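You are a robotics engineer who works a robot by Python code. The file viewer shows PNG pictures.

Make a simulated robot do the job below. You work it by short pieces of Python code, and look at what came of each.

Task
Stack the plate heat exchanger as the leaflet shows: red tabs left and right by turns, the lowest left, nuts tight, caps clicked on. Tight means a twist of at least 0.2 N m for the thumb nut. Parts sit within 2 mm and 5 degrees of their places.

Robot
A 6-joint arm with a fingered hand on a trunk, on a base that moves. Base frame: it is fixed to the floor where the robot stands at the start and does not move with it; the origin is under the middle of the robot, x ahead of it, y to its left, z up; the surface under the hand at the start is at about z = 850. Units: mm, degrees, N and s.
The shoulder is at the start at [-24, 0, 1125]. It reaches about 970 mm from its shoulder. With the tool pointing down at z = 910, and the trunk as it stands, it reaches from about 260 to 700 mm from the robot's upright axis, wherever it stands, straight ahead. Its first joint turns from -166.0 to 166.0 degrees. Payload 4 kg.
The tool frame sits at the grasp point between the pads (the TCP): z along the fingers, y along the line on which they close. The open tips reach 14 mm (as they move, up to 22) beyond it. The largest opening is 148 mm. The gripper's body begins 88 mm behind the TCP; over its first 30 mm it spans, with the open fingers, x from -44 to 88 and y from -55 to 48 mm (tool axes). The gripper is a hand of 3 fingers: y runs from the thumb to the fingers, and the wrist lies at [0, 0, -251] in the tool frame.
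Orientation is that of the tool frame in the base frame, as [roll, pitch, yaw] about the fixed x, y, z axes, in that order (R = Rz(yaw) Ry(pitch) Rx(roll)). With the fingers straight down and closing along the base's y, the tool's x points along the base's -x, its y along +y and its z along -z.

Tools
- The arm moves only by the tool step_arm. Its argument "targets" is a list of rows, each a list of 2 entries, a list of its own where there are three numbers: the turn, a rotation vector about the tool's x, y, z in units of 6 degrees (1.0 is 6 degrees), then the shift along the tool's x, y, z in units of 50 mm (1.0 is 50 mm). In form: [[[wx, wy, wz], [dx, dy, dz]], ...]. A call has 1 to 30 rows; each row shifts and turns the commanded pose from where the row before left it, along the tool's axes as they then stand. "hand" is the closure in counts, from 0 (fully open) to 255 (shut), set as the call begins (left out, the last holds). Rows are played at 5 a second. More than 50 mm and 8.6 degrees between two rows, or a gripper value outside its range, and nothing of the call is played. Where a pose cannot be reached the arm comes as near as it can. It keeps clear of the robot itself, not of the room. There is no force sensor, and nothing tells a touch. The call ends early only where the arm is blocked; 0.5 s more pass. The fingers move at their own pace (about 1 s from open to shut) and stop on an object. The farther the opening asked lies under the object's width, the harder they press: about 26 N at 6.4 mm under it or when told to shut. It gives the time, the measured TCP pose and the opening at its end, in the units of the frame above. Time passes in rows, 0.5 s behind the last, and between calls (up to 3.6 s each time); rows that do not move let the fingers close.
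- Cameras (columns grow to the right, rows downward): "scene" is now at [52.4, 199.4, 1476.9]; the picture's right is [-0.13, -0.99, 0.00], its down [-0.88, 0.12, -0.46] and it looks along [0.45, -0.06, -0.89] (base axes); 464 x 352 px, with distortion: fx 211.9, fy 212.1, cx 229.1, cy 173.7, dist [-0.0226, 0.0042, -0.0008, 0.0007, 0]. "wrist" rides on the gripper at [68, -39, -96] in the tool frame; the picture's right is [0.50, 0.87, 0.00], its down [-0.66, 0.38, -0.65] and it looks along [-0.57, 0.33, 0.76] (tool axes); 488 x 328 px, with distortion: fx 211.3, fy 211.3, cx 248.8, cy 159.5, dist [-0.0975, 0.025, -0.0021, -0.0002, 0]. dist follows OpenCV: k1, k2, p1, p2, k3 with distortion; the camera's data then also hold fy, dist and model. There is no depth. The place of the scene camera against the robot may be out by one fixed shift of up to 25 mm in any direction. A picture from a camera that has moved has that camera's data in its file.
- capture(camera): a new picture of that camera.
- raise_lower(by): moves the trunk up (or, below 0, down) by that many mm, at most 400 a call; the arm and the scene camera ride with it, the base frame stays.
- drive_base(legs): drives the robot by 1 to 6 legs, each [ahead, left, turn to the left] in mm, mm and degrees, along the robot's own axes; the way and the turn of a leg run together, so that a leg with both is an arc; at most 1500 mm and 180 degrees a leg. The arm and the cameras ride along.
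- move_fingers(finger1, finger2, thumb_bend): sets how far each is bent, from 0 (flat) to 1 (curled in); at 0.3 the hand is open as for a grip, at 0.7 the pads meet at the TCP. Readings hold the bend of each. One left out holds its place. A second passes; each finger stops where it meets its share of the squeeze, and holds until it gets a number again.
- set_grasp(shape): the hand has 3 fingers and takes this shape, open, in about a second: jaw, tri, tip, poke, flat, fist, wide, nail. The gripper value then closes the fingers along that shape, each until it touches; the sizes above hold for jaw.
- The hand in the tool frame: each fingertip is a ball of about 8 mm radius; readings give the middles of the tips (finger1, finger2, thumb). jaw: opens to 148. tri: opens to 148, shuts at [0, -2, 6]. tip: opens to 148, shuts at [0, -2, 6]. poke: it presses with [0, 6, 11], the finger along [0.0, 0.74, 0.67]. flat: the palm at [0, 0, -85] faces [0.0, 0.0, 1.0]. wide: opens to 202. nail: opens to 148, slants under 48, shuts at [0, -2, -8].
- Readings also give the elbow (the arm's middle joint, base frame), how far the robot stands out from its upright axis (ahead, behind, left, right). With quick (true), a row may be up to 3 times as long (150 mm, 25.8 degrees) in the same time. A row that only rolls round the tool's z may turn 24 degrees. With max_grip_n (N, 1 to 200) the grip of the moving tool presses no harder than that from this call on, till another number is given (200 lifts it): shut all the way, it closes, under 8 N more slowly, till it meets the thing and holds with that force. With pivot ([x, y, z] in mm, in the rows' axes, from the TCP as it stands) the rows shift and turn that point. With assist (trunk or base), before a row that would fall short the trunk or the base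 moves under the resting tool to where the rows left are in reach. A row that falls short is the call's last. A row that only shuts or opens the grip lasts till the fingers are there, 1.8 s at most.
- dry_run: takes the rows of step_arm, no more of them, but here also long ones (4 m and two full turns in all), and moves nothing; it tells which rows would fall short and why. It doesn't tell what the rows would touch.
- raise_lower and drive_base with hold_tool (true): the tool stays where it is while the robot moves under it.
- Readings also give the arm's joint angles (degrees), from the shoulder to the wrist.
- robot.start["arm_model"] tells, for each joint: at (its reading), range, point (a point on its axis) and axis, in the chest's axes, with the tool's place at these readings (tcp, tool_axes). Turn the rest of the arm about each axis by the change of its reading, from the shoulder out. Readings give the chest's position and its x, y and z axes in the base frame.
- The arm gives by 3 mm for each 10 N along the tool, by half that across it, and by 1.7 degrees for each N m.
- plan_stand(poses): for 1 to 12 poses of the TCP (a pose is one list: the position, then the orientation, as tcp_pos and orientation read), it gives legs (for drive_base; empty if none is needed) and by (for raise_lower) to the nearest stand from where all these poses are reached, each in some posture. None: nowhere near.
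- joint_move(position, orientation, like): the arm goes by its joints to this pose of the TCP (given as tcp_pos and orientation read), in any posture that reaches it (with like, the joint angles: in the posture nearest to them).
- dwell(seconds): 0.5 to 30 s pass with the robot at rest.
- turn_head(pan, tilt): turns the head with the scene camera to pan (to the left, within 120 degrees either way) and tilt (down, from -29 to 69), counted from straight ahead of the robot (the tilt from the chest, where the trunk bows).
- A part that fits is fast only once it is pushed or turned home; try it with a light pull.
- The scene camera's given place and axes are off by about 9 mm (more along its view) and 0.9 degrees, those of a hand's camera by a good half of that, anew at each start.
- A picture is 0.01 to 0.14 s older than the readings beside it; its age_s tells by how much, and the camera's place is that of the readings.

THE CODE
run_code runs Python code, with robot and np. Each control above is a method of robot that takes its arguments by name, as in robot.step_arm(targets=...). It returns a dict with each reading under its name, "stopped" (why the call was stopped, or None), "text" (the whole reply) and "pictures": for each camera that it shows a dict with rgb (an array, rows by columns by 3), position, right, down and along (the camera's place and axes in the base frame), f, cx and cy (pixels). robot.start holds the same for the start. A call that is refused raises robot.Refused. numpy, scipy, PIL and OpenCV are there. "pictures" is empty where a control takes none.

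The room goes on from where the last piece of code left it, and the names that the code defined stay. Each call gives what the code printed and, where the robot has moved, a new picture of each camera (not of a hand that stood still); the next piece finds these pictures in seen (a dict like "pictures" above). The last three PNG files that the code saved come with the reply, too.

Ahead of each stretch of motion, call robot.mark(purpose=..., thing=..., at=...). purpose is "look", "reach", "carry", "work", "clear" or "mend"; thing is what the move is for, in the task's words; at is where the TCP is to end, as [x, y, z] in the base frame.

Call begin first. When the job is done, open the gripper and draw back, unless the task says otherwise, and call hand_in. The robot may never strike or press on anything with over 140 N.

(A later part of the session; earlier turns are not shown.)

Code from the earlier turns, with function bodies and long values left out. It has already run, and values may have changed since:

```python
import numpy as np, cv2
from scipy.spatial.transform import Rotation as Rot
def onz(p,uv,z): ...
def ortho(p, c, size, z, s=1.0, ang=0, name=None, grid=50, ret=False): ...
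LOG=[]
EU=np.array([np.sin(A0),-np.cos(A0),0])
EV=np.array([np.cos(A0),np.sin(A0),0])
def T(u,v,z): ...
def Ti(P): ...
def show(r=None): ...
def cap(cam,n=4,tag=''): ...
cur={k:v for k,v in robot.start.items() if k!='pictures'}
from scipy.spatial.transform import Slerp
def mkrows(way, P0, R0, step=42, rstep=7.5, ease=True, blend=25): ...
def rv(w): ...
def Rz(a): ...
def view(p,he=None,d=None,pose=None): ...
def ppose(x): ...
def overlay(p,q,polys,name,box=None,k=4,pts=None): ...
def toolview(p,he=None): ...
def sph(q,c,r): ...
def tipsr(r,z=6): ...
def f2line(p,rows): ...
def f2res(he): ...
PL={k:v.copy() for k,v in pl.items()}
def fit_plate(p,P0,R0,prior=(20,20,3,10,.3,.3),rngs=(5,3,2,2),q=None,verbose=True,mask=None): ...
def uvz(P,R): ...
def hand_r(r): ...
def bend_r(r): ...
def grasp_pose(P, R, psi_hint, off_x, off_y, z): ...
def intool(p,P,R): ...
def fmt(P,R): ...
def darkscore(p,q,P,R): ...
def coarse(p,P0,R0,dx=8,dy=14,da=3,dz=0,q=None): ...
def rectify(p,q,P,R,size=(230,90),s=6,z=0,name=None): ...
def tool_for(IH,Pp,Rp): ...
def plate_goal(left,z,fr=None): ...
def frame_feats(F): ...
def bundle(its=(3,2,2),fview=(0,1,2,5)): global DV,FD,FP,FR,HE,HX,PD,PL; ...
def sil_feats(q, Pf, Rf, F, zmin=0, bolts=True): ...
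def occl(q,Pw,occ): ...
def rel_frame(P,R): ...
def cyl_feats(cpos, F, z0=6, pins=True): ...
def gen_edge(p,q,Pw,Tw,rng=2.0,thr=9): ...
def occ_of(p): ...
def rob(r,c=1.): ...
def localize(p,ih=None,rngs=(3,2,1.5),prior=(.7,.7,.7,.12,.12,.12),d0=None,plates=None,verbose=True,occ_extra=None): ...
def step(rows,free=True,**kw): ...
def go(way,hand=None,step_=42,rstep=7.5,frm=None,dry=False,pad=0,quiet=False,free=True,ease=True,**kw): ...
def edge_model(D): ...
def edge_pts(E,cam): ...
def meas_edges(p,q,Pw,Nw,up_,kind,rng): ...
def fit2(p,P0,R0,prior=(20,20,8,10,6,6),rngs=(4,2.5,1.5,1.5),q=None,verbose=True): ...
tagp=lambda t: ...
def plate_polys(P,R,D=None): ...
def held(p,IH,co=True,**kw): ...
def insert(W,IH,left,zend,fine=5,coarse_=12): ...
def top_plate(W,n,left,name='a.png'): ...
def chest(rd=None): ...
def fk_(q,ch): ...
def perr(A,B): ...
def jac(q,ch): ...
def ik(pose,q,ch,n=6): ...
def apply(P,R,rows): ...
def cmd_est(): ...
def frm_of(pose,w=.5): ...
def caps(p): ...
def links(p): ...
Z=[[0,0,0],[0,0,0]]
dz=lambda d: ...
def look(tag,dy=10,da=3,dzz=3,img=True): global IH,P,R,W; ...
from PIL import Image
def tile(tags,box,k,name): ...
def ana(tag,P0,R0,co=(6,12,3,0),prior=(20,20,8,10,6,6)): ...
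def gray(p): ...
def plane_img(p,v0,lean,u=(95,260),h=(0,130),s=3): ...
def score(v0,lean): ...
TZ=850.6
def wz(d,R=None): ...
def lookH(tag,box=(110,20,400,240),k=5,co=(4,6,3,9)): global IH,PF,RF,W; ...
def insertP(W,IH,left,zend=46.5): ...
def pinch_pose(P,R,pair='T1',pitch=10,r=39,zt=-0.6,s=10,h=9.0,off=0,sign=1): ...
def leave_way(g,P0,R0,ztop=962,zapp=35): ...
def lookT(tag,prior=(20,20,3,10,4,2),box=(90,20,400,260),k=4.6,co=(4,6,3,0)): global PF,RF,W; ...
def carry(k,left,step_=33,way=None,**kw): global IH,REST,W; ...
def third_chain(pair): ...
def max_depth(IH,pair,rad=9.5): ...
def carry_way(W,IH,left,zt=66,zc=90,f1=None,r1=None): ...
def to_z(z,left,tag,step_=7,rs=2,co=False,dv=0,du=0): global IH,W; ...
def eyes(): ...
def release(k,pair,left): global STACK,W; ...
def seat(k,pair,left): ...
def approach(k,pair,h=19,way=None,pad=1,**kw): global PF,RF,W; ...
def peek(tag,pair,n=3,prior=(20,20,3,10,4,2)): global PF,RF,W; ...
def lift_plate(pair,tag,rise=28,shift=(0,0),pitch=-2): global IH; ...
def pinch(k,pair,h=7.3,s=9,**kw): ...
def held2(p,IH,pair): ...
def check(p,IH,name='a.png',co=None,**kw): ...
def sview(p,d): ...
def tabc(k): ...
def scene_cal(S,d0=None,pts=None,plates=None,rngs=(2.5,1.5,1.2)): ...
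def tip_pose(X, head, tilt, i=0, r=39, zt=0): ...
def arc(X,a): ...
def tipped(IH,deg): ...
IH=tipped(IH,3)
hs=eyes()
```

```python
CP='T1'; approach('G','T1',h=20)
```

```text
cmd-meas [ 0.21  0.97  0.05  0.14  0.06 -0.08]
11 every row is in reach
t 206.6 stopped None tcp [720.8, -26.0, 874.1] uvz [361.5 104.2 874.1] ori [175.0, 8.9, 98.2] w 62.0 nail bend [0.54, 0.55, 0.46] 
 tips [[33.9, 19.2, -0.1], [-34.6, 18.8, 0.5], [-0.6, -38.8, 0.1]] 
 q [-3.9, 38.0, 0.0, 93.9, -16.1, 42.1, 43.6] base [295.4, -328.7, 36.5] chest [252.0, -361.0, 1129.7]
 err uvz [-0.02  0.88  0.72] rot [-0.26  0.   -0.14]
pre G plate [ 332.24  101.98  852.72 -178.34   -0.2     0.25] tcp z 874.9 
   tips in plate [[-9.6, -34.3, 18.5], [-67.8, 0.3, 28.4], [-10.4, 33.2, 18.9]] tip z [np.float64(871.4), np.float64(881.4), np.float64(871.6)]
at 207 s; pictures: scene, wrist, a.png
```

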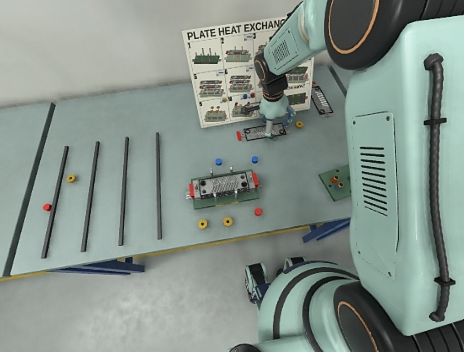

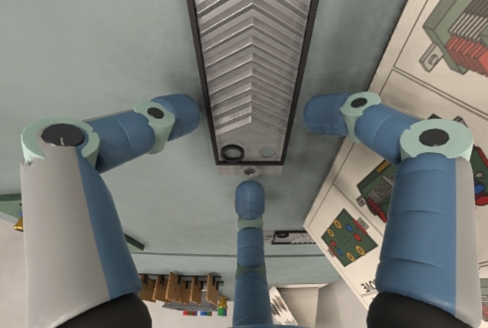

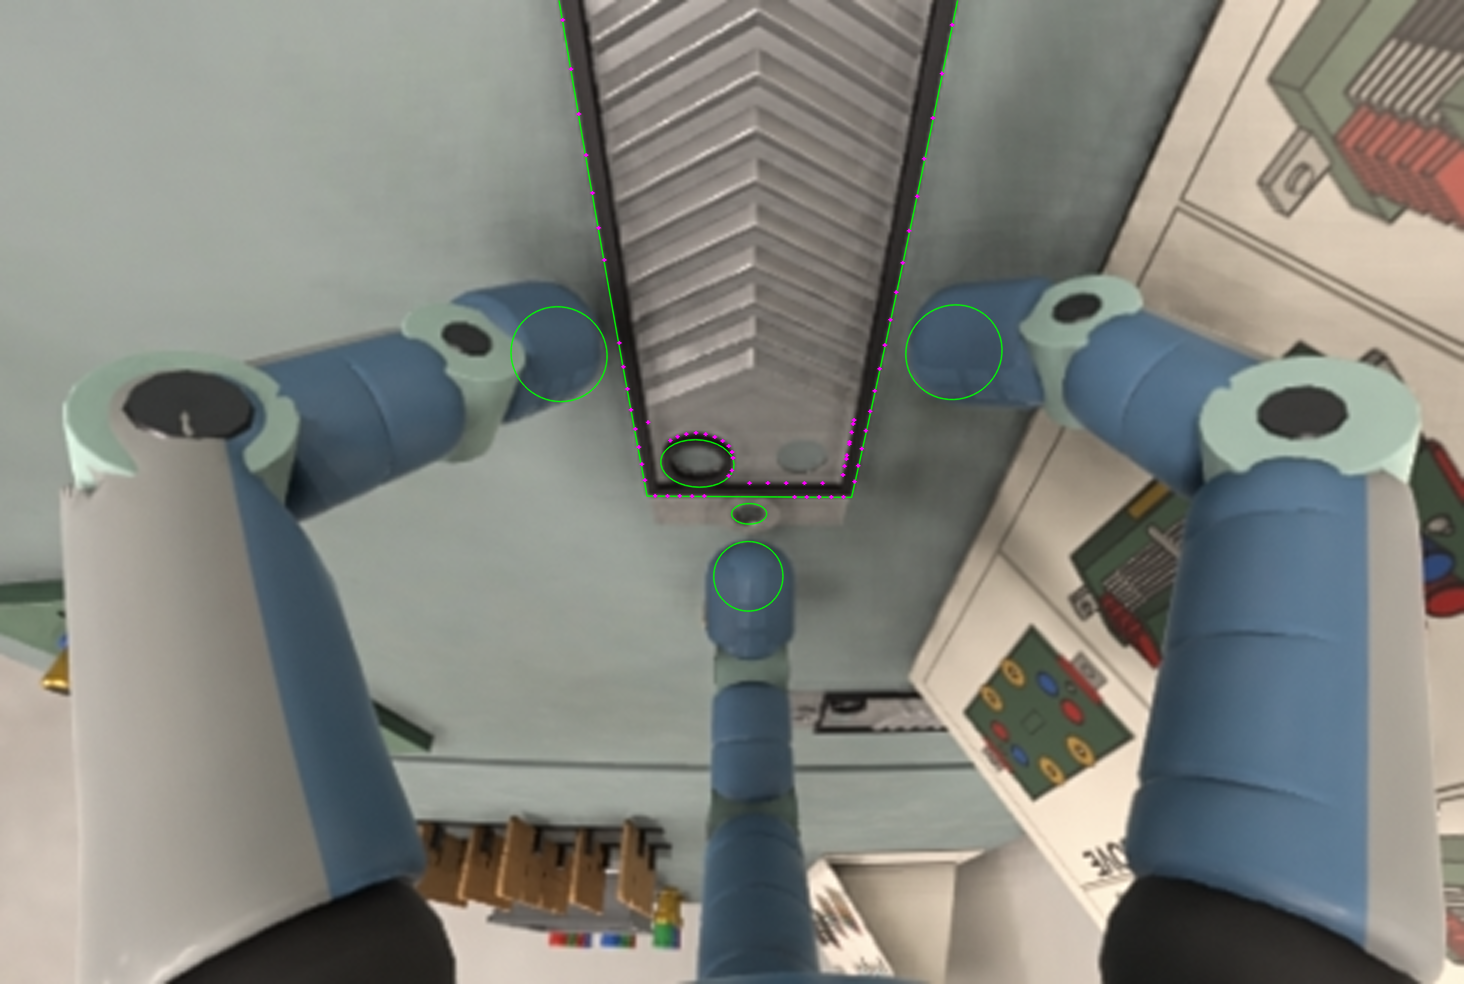

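```python
pinch('G','T1',rise=28,pitch=-3,shift=(-8,-10))
```

```text
touch G plate [ 331.97  103.43  853.46 -178.42    0.28    0.14] tcp z 863.5 
   tips in plate [[-8.9, -32.9, 7.1], [-67.3, 1.7, 16.0], [-9.8, 34.6, 6.4]] tip z [np.float64(860.4), np.float64(869.6), np.float64(860.0)]
goal z 861.4
grip G plate [336.08 106.08 851.24 178.04   0.26   0.43] tcp z 858.2 
   tips in plate [[-10.1, -29.9, 8.2], [-37.2, -0.2, 20.6], [-9.2, 30.3, 7.4]] tip z [np.float64(859.4), np.float64(872.1), np.float64(858.9)]
hold G plate [335.03 105.1  853.31 179.78   0.45   0.18] tcp z 856.9 
   tips in plate [[-9.7, -31.5, 6.6], [-46.6, 1.0, 16.8], [-8.4, 32.5, 5.6]] tip z [np.float64(859.6), np.float64(870.3), np.float64(859.2)]
every row is in reach
t 210.9 stopped None tcp [710.0, -25.3, 881.9] uvz [354.5  96.  881.9] ori [-178.4, -2.4, 96.9] w 46.9 nail bend [0.57, 0.68, 0.44] 
 tips [[30.3, 21.2, -4.6], [-18.3, 11.7, -11.1], [-0.2, -35.5, -5.6]] 
 q [1.5, 36.1, 0.0, 95.9, 4.8, 40.7, 24.3] base [295.5, -328.7, 36.5] chest [251.6, -360.3, 1128.8]
lift G plate [327.86  97.13 882.6  179.95   1.42  -5.73] tcp z 881.8 
   tips in plate [[-10.9, -31.8, 6.4], [-47.9, 1.0, 14.0], [-8.9, 32.6, 5.9]] tip z [np.float64(887.1), np.float64(891.8), np.float64(888.3)]
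lift G [('F', 112, 54.8, -21.4), ('F', 391, 65.4, -52.0), ('T', 110, 55.2, -18.0), ('T', 164, 61.2, -75.1), ('T', 715, 64.7, -50.5)]
at 211 s; pictures: scene, wrist, a.png
```

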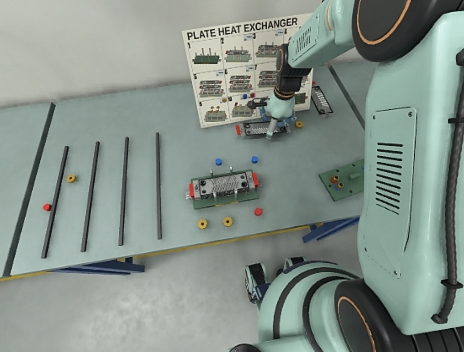

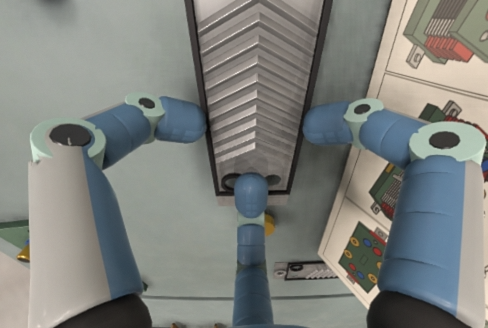

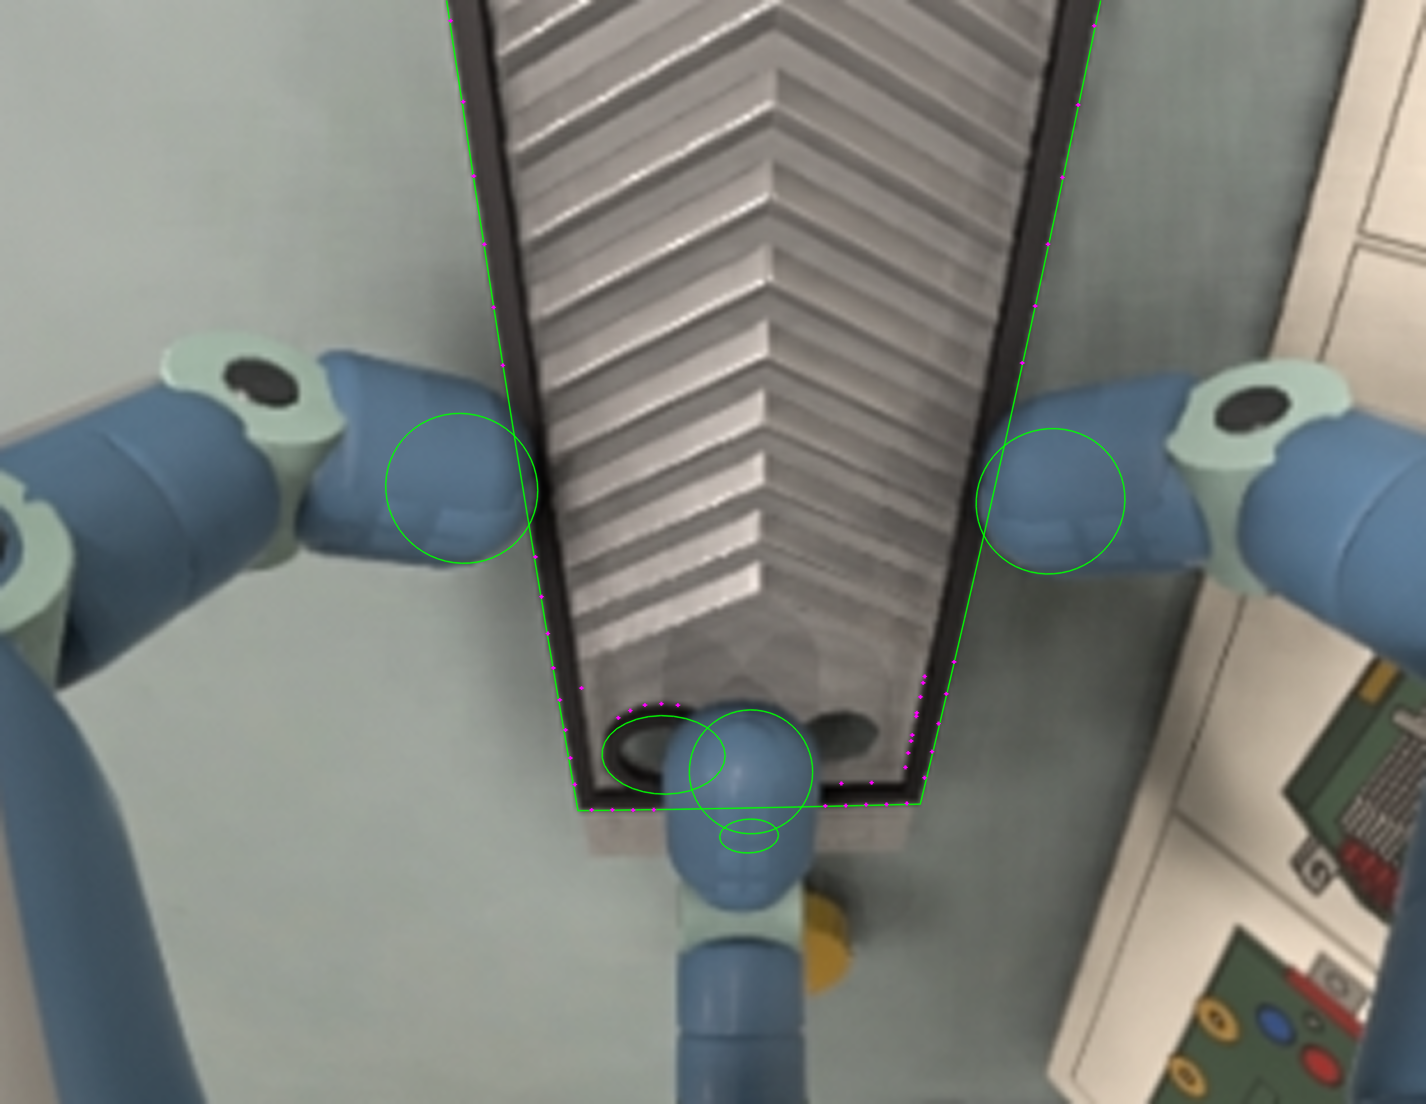

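```python
IH=tipped(IH,4.5)
carry('G',True,zt=68,f1=.33,r1=.5)
```

```text
11 every row is in reach
t 213.5 stopped None tcp [452.0, -5.3, 930.8] uvz [183.2 -98.  930.8] ori [179.9, -2.4, 97.3] w 46.9 nail bend [0.57, 0.68, 0.44] 
 tips [[30.3, 21.2, -4.6], [-18.3, 11.7, -11.1], [-0.2, -35.5, -5.6]] 
 q [-26.2, 13.7, 0.0, 129.7, -4.6, 27.7, 58.9] base [295.5, -328.7, 36.5] chest [251.8, -360.1, 1128.8]
 err uvz [ 1.8  -0.09 -1.49] rot [ 0.31  0.2  -0.02]
fit2 n 53 inl 53 med 0.07 d [ 0. -0. -0. -0.  0.  0.] sd [0.22 0.04 0.12 0.05 0.26 0.15]
in hand [ 24.09 -12.08   1.61 -30.17  -1.63   3.63] tips in plate [[-11.7, -31.7, 6.4], [-49.3, 1.0, 9.6], [-9.7, 32.6, 5.7]]
loc d [-0.51 -0.35 -0.26  0.04 -0.01  0.04] sd [0.14 0.16 0.66 0.12 0.12 0.11] {'fr': (3, 0.27), 'cyl': (21, 0.37)}
plate in frame [ 1.82 -0.51 66.15] holes off L [ 1.85 -0.42 63.9 ] R [ 1.79 -0.6  68.4 ] roll 0.29
G at tips [('F', 107, 54.9, -21.3), ('F', 389, 65.4, -52.0), ('T', 114, 55.3, -18.0), ('T', 570, 59.6, -76.8)]
at 214 s; pictures: scene, wrist, a.png
```

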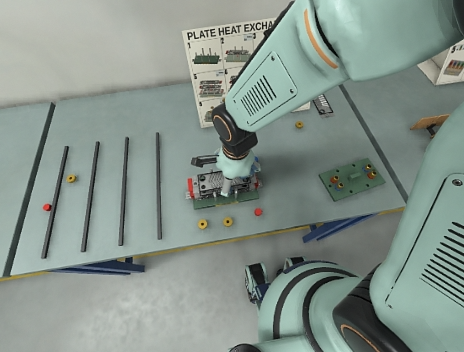

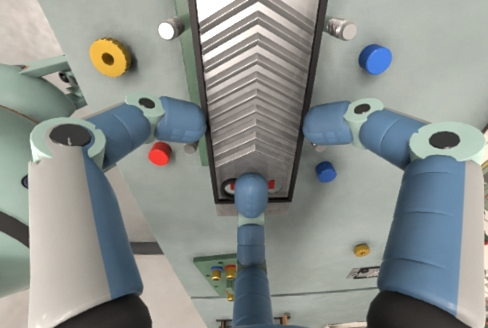

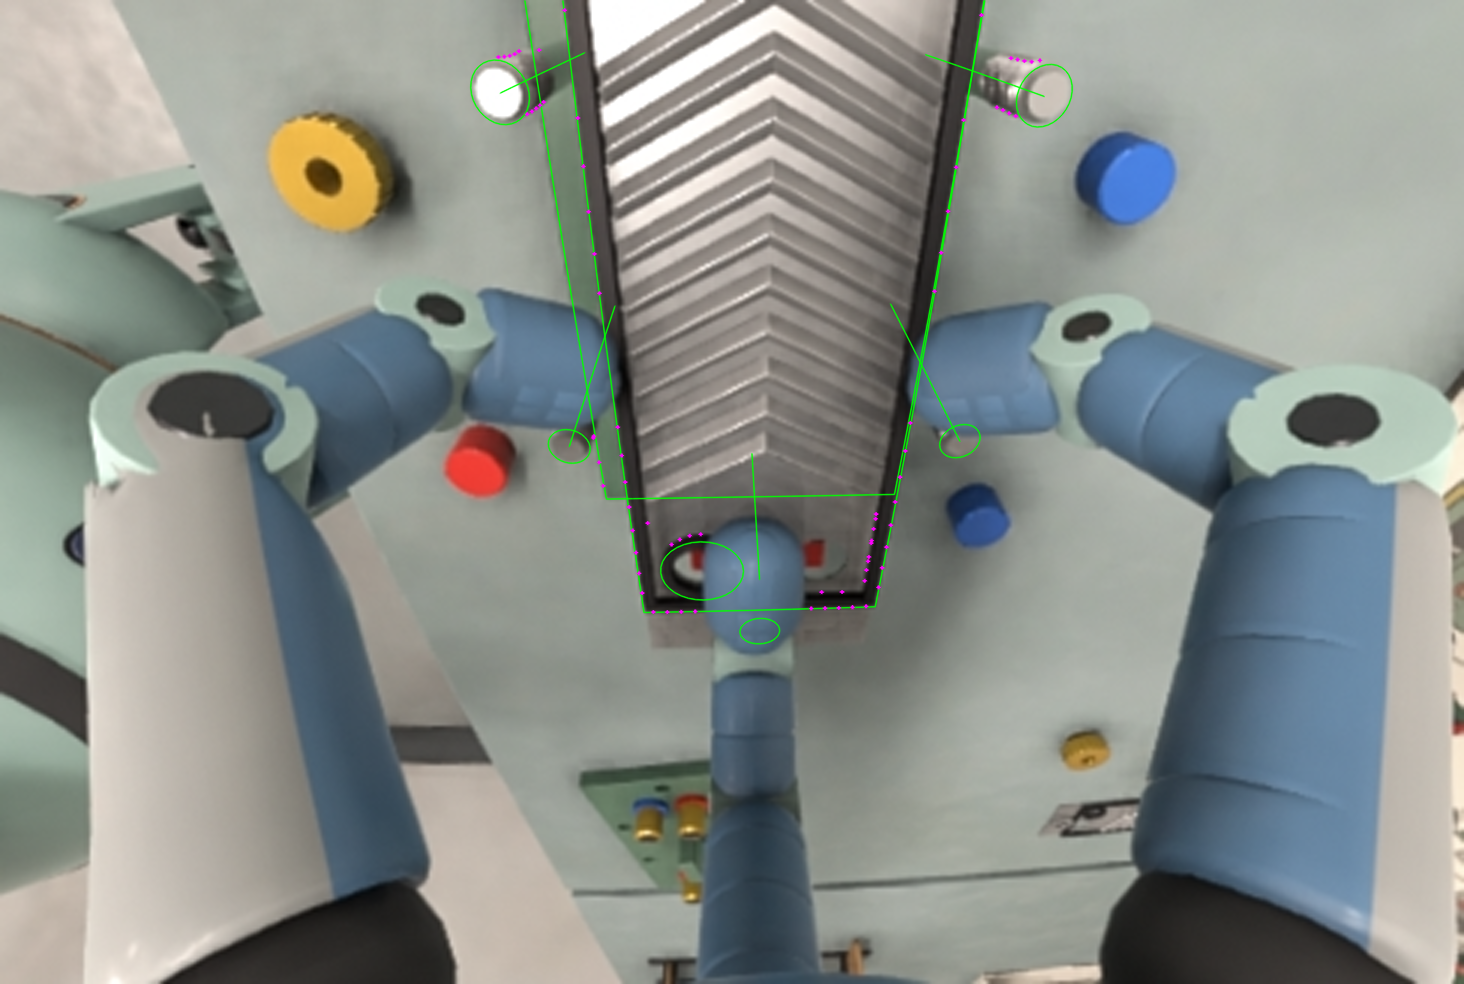

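```python
def seat(k,pair,left,dmax=14):
    d=max_depth(IH,pair)
    to_z(54.4-min(d-.5,dmax),left,k+' on pins',step_=4.5,du=.2,dv=.1)
    hs=eyes()
    if all(h[2]<51.5 and abs(h[1])<1.7 for h in hs): release(k,pair,left)
to_z(59.5,True,'G at 59',du=.2,dv=.1); hs=eyes()
if min(h[2] for h in hs)>57 and max(abs(h[1]) for h in hs)<1.5: seat('G','T1',True,dmax=9)
```

```text
214.5 [[30.3, 21.2, -4.6], [-18.3, 11.7, -11.1], [-0.2, -35.5, -5.6]]
fit2 n 52 inl 51 med 0.09 d [ 0.01 -0.    0.01 -0.    0.   -0.  ] sd [0.23 0.04 0.13 0.05 0.26 0.16]
in hand [ 24.23 -12.12   1.48 -30.14  -1.7    3.62] tips in plate [[-11.8, -31.7, 6.3], [-49.4, 1.0, 9.5], [-9.8, 32.7, 5.5]]
loc d [-0.53 -0.82 -0.1   0.02 -0.    0.01] sd [0.1  0.11 0.65 0.12 0.12 0.11] {'fr': (2, 0.15), 'cyl': (29, 0.24)}
plate in frame [ 0.43 -0.37 58.59] holes off L [ 0.44 -0.25 58.01] R [ 0.43 -0.49 59.18] roll 0.1
chain in plate [[-49.4, 1.0, 9.5], [-71.4, 0.3, 15.9], [-91.0, 0.4, 43.9]] max pin height 10.5
215.6 [[30.3, 21.2, -4.6], [-18.3, 11.7, -11.1], [-0.2, -35.5, -5.6]]
fit2 n 41 inl 41 med 0.07 d [ 0. -0. -0. -0.  0.  0.] sd [0.23 0.06 0.15 0.06 0.26 0.17]
in hand [ 24.27 -12.17   1.65 -30.22  -1.75   3.78] tips in plate [[-12.0, -31.7, 6.4], [-49.5, 1.1, 9.5], [-9.9, 32.7, 5.6]]
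loc d [ 0.78 -0.49  0.3  -0.05  0.02  0.05] sd [0.09 0.11 0.4  0.11 0.11 0.1 ] {'fr': (9, 0.09), 'cyl': (27, 0.43)}
plate in frame [-1.02  0.88 45.57] holes off L [-1.02  0.82 45.49] R [-1.02  0.94 45.64] roll 0.1
t 216.9 stopped None tcp [450.7, -2.4, 909.7] uvz [180.1 -97.3 909.7] ori [-179.6, -4.1, 97.3] w 51.0 fingers bend [0.55, 0.68, 0.45] 
 tips [[33.3, 19.1, 0.6], [-18.3, 11.7, -11.1], [-0.3, -37.4, -5.0]] 
 q [-25.1, 16.5, 0.0, 130.5, -1.2, 23.0, 54.9] base [295.4, -328.7, 36.5] chest [251.5, -360.2, 1128.8]
loc d [ 0.75 -0.6   0.39 -0.   -0.    0.05] sd [0.08 0.12 0.36 0.1  0.11 0.1 ] {'fr': (10, 0.08), 'cyl': (30, 0.44)}
fit2 n 42 inl 42 med 0.07 d [ 0.59 -0.24  0.77  0.37  0.23  0.18] sd [0.22 0.06 0.19 0.06 0.29 0.2 ]
plate in frame [-0.59  0.24 34.62] holes off L [-0.59 -0.28 34.36] R [-0.6   0.76 34.88] roll 0.23
at 217 s; pictures: scene, wrist, a.png
```

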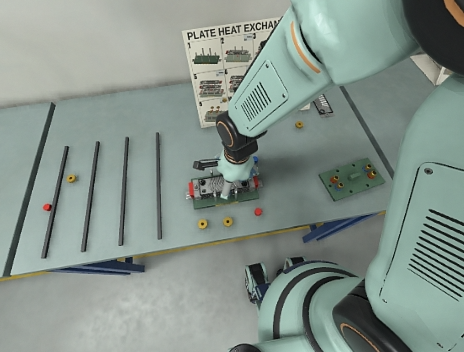

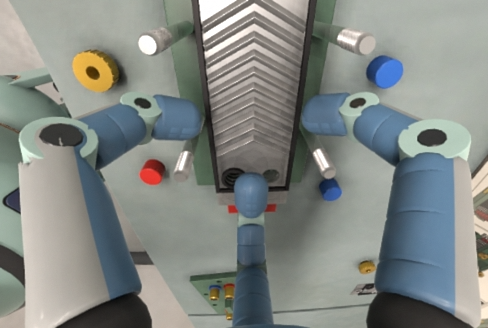

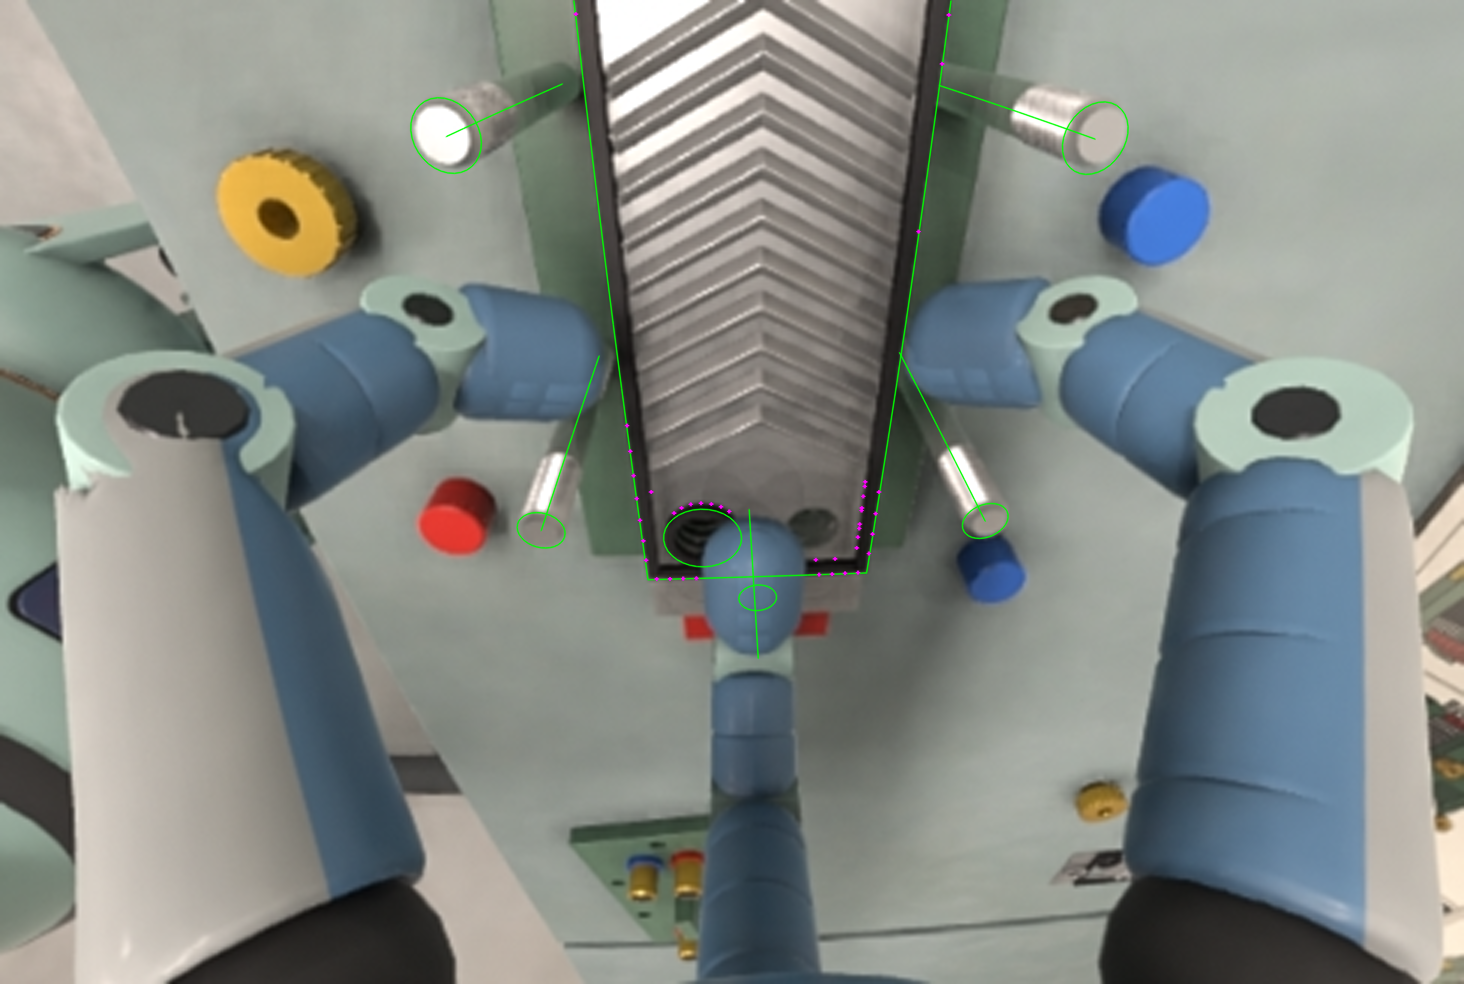

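```python
S=cap('scene',6,'after G S')
ims=[]
for t in ['lift G','pre G','G at tips']:
    p=tagp(t); ims.append(ortho(view(p),T(560,190,0),(240,300),853.5,s=2,ang=37,grid=20))
Image.fromarray(np.hstack(ims)).save('a.png')
Image.fromarray(np.hstack([tagp('pre H')['rgb'][0:1]*0]*1)).size
p=tagp('lift G'); Image.fromarray(p['rgb']).crop((260,150,488,328)).resize((228*6,178*6),Image.BICUBIC).save('b.png')
p=[x for x in LOG if x.get('tag')=='stand2 S'][0]; Image.fromarray(np.hstack([p['rgb'][70:140,280:360],S['rgb'][70:140,280:360]])).resize((1600,700),Image.BICUBIC).save('c.png')
```

```text
at 217 s; pictures: a.png, b.png, c.png
```

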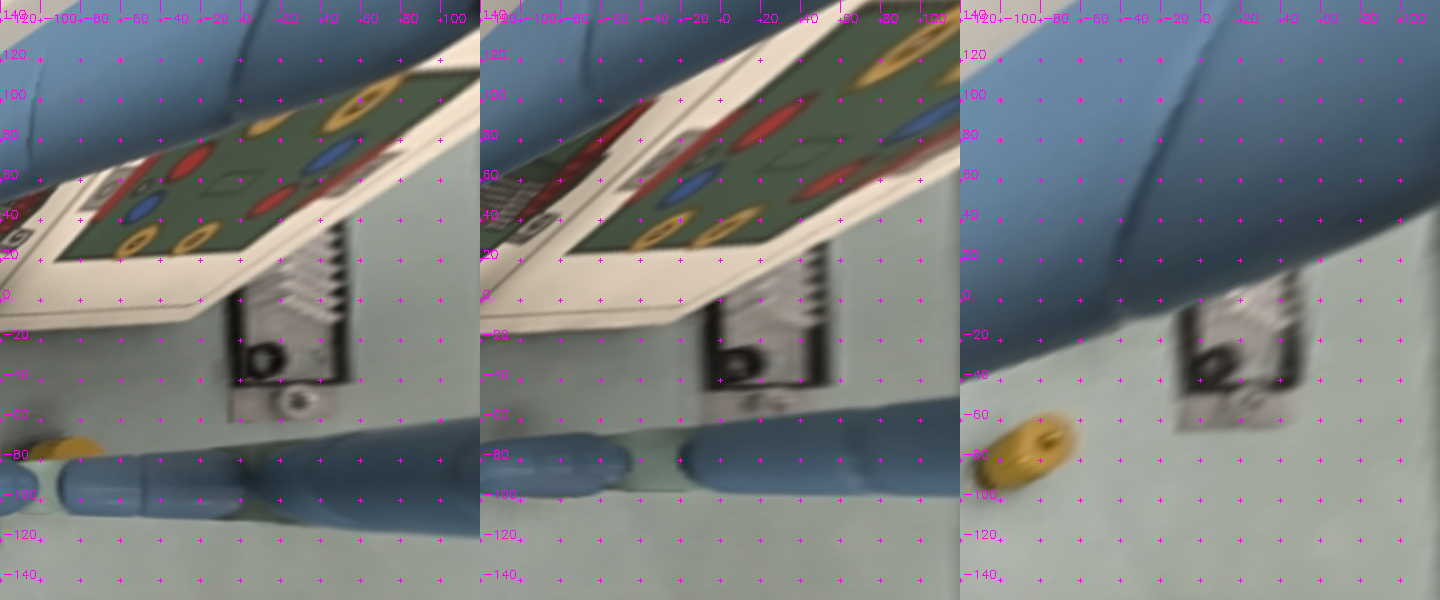

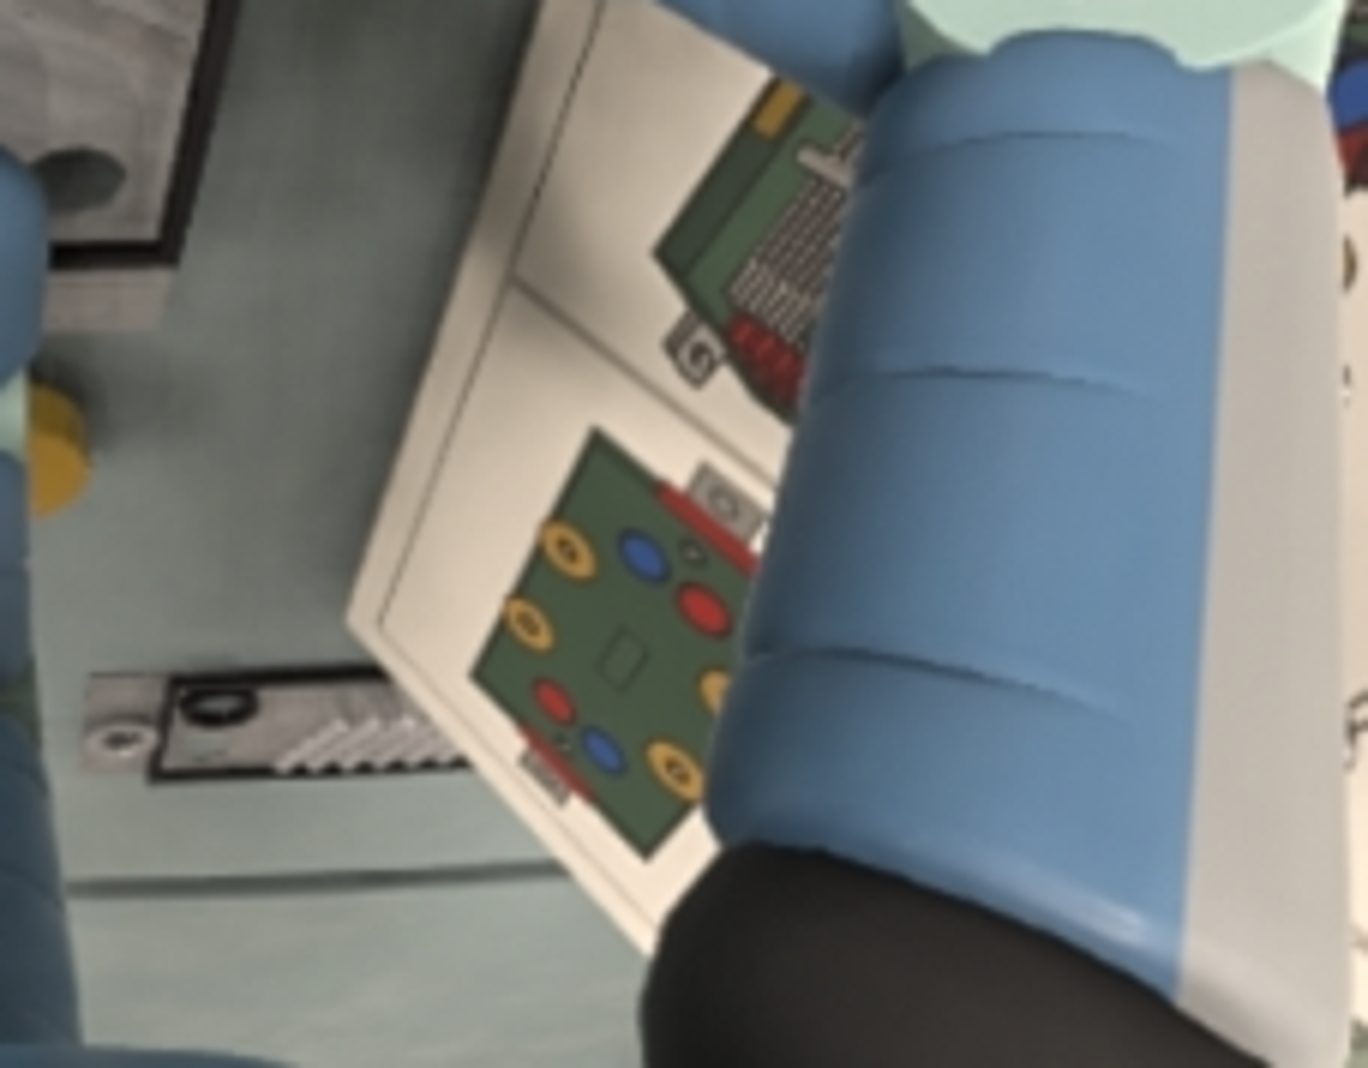

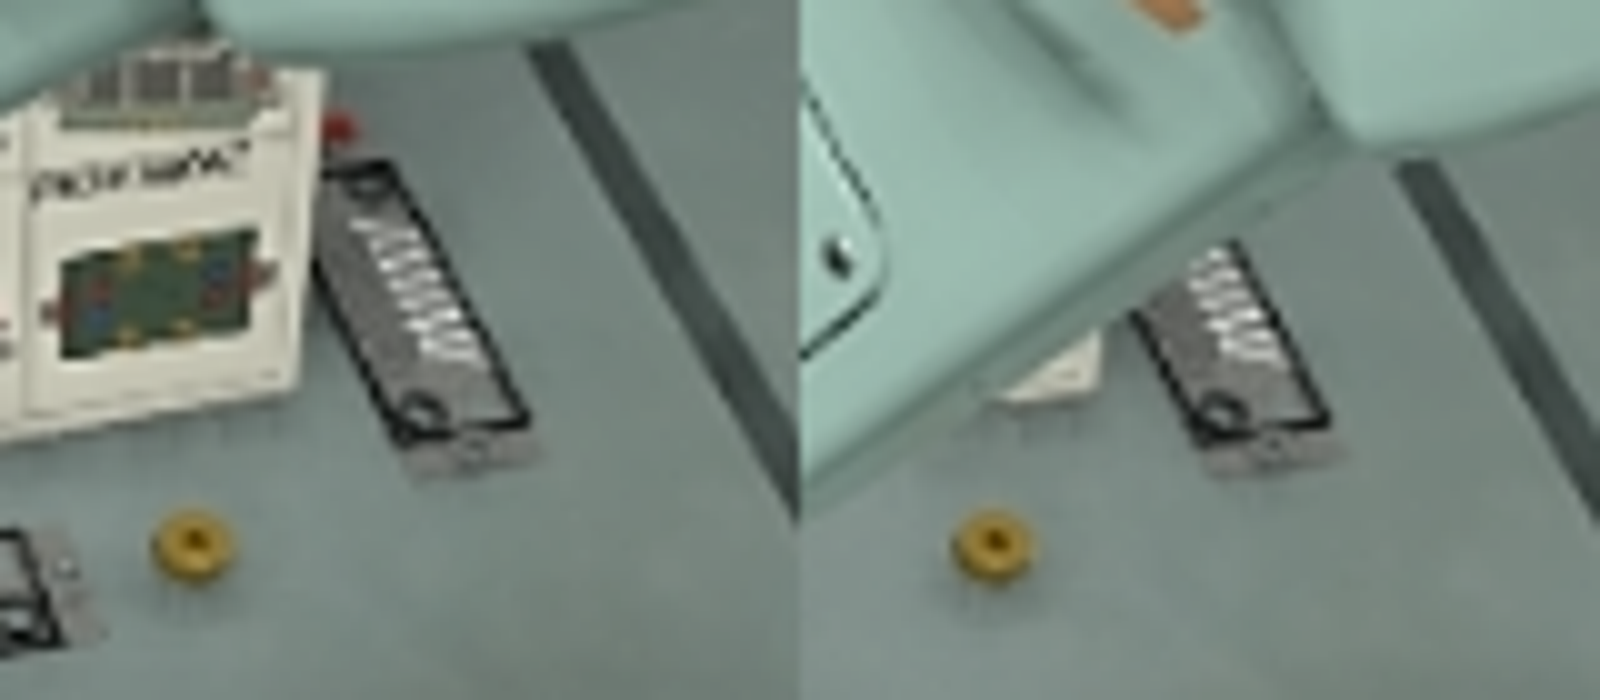

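```python
PL['I']=np.array([583,221,852.75,91.5,0,0]); CP='T2'
PF,RF=ppose(PL['I']); g=pinch_pose(PF,RF,'T2',h=24,s=62); f=cmd_est()
sl=Slerp([0,1],Rot.from_matrix([f[1],g[1]])); way=[]
mid=g[0]-EV*45-EU*8
for X,z,fr in [(f[0],950,0),(f[0]*.94+mid*.06,962,.08),(f[0]*.7+mid*.3,962,.35),(mid,g[0][2]+25,1),(g[0],g[0][2],1)]:
    X=X.copy(); X[2]=z; way.append((X,sl(fr).as_matrix()))
go(way,frm=f,dry=True,rstep=8.2)
robot.mark(purpose='reach',thing='plate 10',at=[float(x) for x in g[0]])
go(way,frm=f,hand=148,max_grip_n=200,pad=1,rstep=8.2)
W=cap('wrist',4,'pre I'); q=view(W); Pt,Rt=W['tcp']
PF,RF=ana('pre I',PF,RF,co=(8,9,4.5,0),prior=(20,20,2,10,1,1))
overlay(W,q,plate_polys(PF,RF)+[sph(q,Pt+Rt@c,8) for c in cur['fingertips']],'a.png',k=3,pts=W['m'])
```

```text
22 every row is in reach
t 221.8 stopped None tcp [880.7, -184.1, 876.1] uvz [584.  136.8 876.1] ori [174.9, -8.9, -111.1] w 62.1 nail bend [0.55, 0.54, 0.47] 
 tips [[33.8, 19.7, 0.2], [-34.4, 19.5, 0.4], [-0.1, -39.1, 0.0]] 
 q [20.2, 55.5, 0.0, 57.4, -1.4, 69.4, -141.8] base [295.4, -328.7, 36.5] chest [251.2, -360.3, 1128.8]
 err uvz [-1.12 -2.95 -1.3 ] rot [-0.21  0.15  0.01]
pre I plate [580.7  220.24 852.93  91.43   0.66  -0.26] tcp z 876.7 
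   tips in plate [[-120.9, -0.8, 31.1], [-62.8, 33.1, 19.7], [-63.0, -34.8, 21.0]] tip z [np.float64(883.4), np.float64(872.7), np.float64(873.2)]
at 222 s; pictures: scene, wrist, a.png
```

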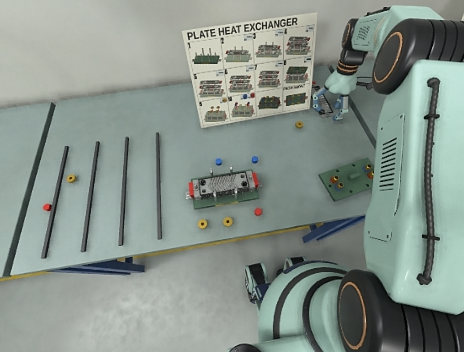

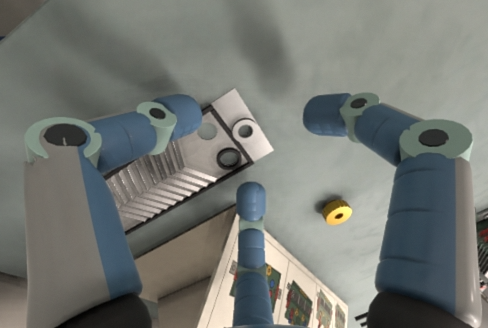

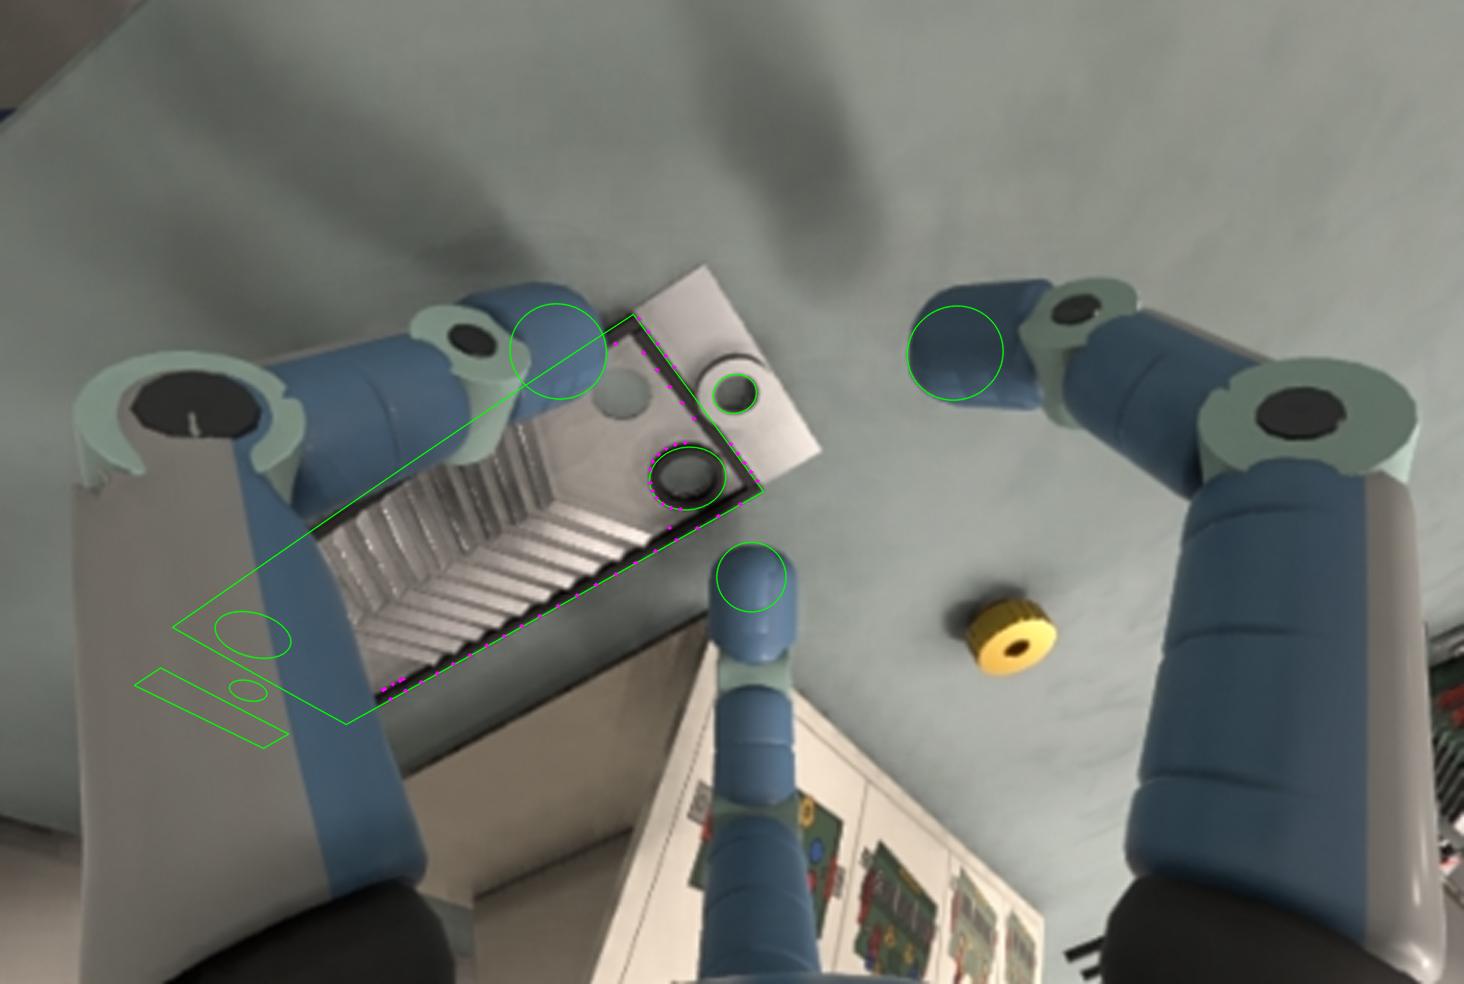

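```python
print('leaflet corner',Ti(onz(view(W),(711/3,616/3),TZ+1.5)).round(1),'base edge',Ti(onz(view(W),(405/3,776/3),TZ+1.5)).round(1))
Rl=Rz(np.degrees(np.arctan2(RF[1,0],RF[0,0])))
g=pinch_pose(PF,Rl,'T2',h=7.6,s=62,zt=0); g1=pinch_pose(PF,Rl,'T2',h=16,s=62,zt=0)
robot.mark(purpose='reach',thing='plate 10',at=[float(x) for x in g[0]])
step(mkrows([g1],*W['tcp'],step=8,rstep=3,ease=False)+mkrows([g],*g1,step=4.5,ease=False),free=False)
tp=peek('touch I0','T2',prior=(20,20,2,10,1,1))
if tp[:,2].mean()<8.4 and np.abs(tp[:,1]).min()>31:
    step([wz(-2.8)],free=False,hand=158); tp=peek('grip I0','T2',prior=(20,20,2,10,2,1))
    if tp[:,2].max()<9.2 and np.abs(tp[:,1]).min()>27:
        P0,R0=cmd_est(); a=P0+[0,0,3.5]; b=a-EV*82+EU*4
        robot.mark(purpose='work',thing='plate 10',at=[float(x) for x in b])
        step(mkrows([(a,R0)],P0,R0,ease=False)+mkrows([(b,R0)],a,R0,step=17),free=False); show()
        PF=PF-EV*82+EU*4; tp=peek('drag I','T2',prior=(20,20,3,10,3,3))
```

```text
leaflet corner [522.1 180.3 852.1] base edge [516.9 305.7 852.1]
touch I0 plate [581.69 219.84 852.46  91.32   0.14  -0.29] tcp z 862.6 
   tips in plate [[-118.3, 0.2, 17.3], [-60.2, 34.2, 6.4], [-60.4, -33.7, 7.2]] tip z [np.float64(869.2), np.float64(858.7), np.float64(859.3)]
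grip I0 plate [573.35 214.67 854.06  98.15   1.8   -0.18] tcp z 861.1 
   tips in plate [[-87.1, 1.9, 21.5], [-60.9, 32.1, 7.8], [-60.7, -30.1, 7.1]] tip z [np.float64(875.3), np.float64(862.6), np.float64(860.1)]
t 225.4 stopped None tcp [820.9, -233.3, 862.8] uvz [587.3  59.4 862.8] ori [175.2, -8.4, -111.2] w 52.2 nail bend [0.6, 0.56, 0.47] 
 tips [[28.4, 16.1, -6.5], [-32.2, 19.5, -4.8], [0.4, -35.3, -5.3]] 
 q [23.1, 45.4, 0.0, 81.8, -1.4, 54.6, -144.4] base [295.4, -328.7, 36.5] chest [251.5, -360.3, 1128.8]
drag I plate [585.73 138.23 855.61  89.78   0.16   1.49] tcp z 862.4 
   tips in plate [[-110.6, -2.9, 15.8], [-61.6, 31.7, 6.8], [-60.5, -32.1, 7.7]] tip z [np.float64(874.3), np.float64(864.1), np.float64(864.8)]
at 225 s; pictures: scene, wrist, a.png
```

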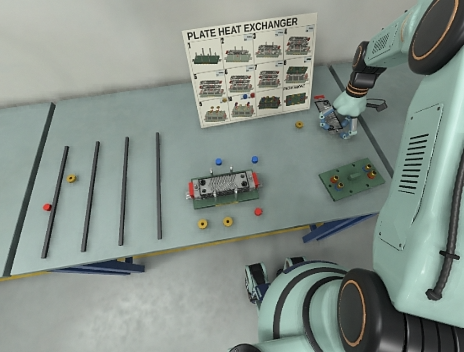

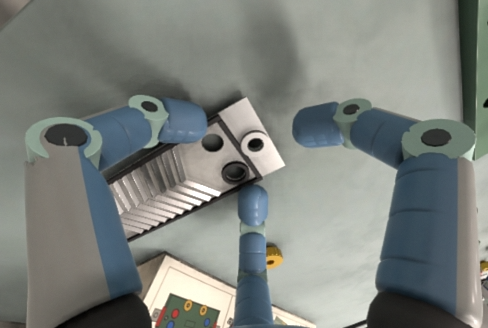

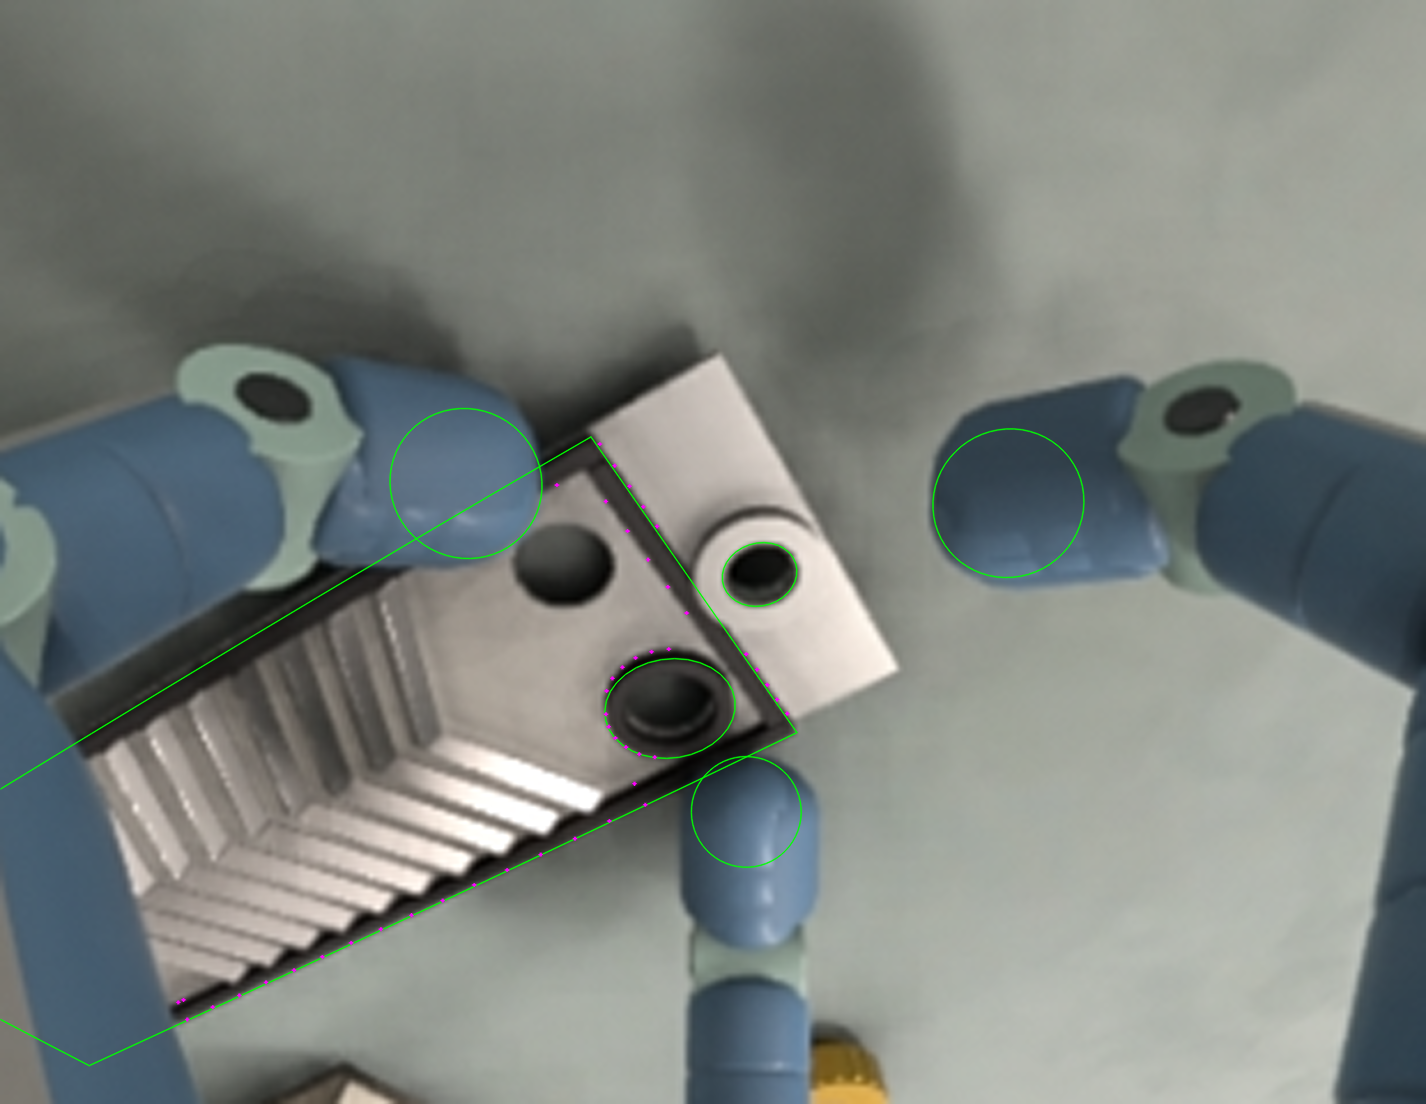

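```python
PL['I']=np.r_[uvz(PF,RF)[:2],852.75,uvz(PF,RF)[3],0,0]; PF,RF=ppose(PL['I'])
g=pinch_pose(PF,RF,'T2',h=18,s=9); P0,R0=W['tcp']; a=P0+[0,0,1.5]; b=P0*.85+g[0]*.15; b[2]=g[0][2]
robot.mark(purpose='reach',thing='plate 10',at=[float(x) for x in g[0]])
step(mkrows([(a,R0)],P0,R0,ease=False)+[Z]+mkrows([(b,R0),g],a,R0,step=20)+[Z],hand=148); show()
tp=peek('pre I2','T2',n=4,prior=(20,20,2,10,1,1))
```

```text
t 227.0 stopped None tcp [861.1, -200.8, 871.2] uvz [585.6 111.1 871.2] ori [174.7, -8.8, -112.6] w 61.7 nail bend [0.55, 0.54, 0.46] 
 tips [[34.4, 19.2, 0.1], [-34.5, 19.5, 0.2], [-0.5, -39.2, -0.1]] 
 q [21.2, 51.5, 0.0, 66.9, -1.1, 64.0, -141.4] base [295.4, -328.7, 36.5] chest [251.5, -360.3, 1128.8]
pre I2 plate [585.96 139.11 852.79  89.79   0.14  -0.23] tcp z 871.6 
   tips in plate [[-66.6, 0.1, 25.9], [-8.2, 35.0, 15.0], [-8.0, -32.8, 15.4]] tip z [np.float64(878.4), np.float64(867.9), np.float64(868.1)]
at 227 s; pictures: scene, wrist, a.png
```

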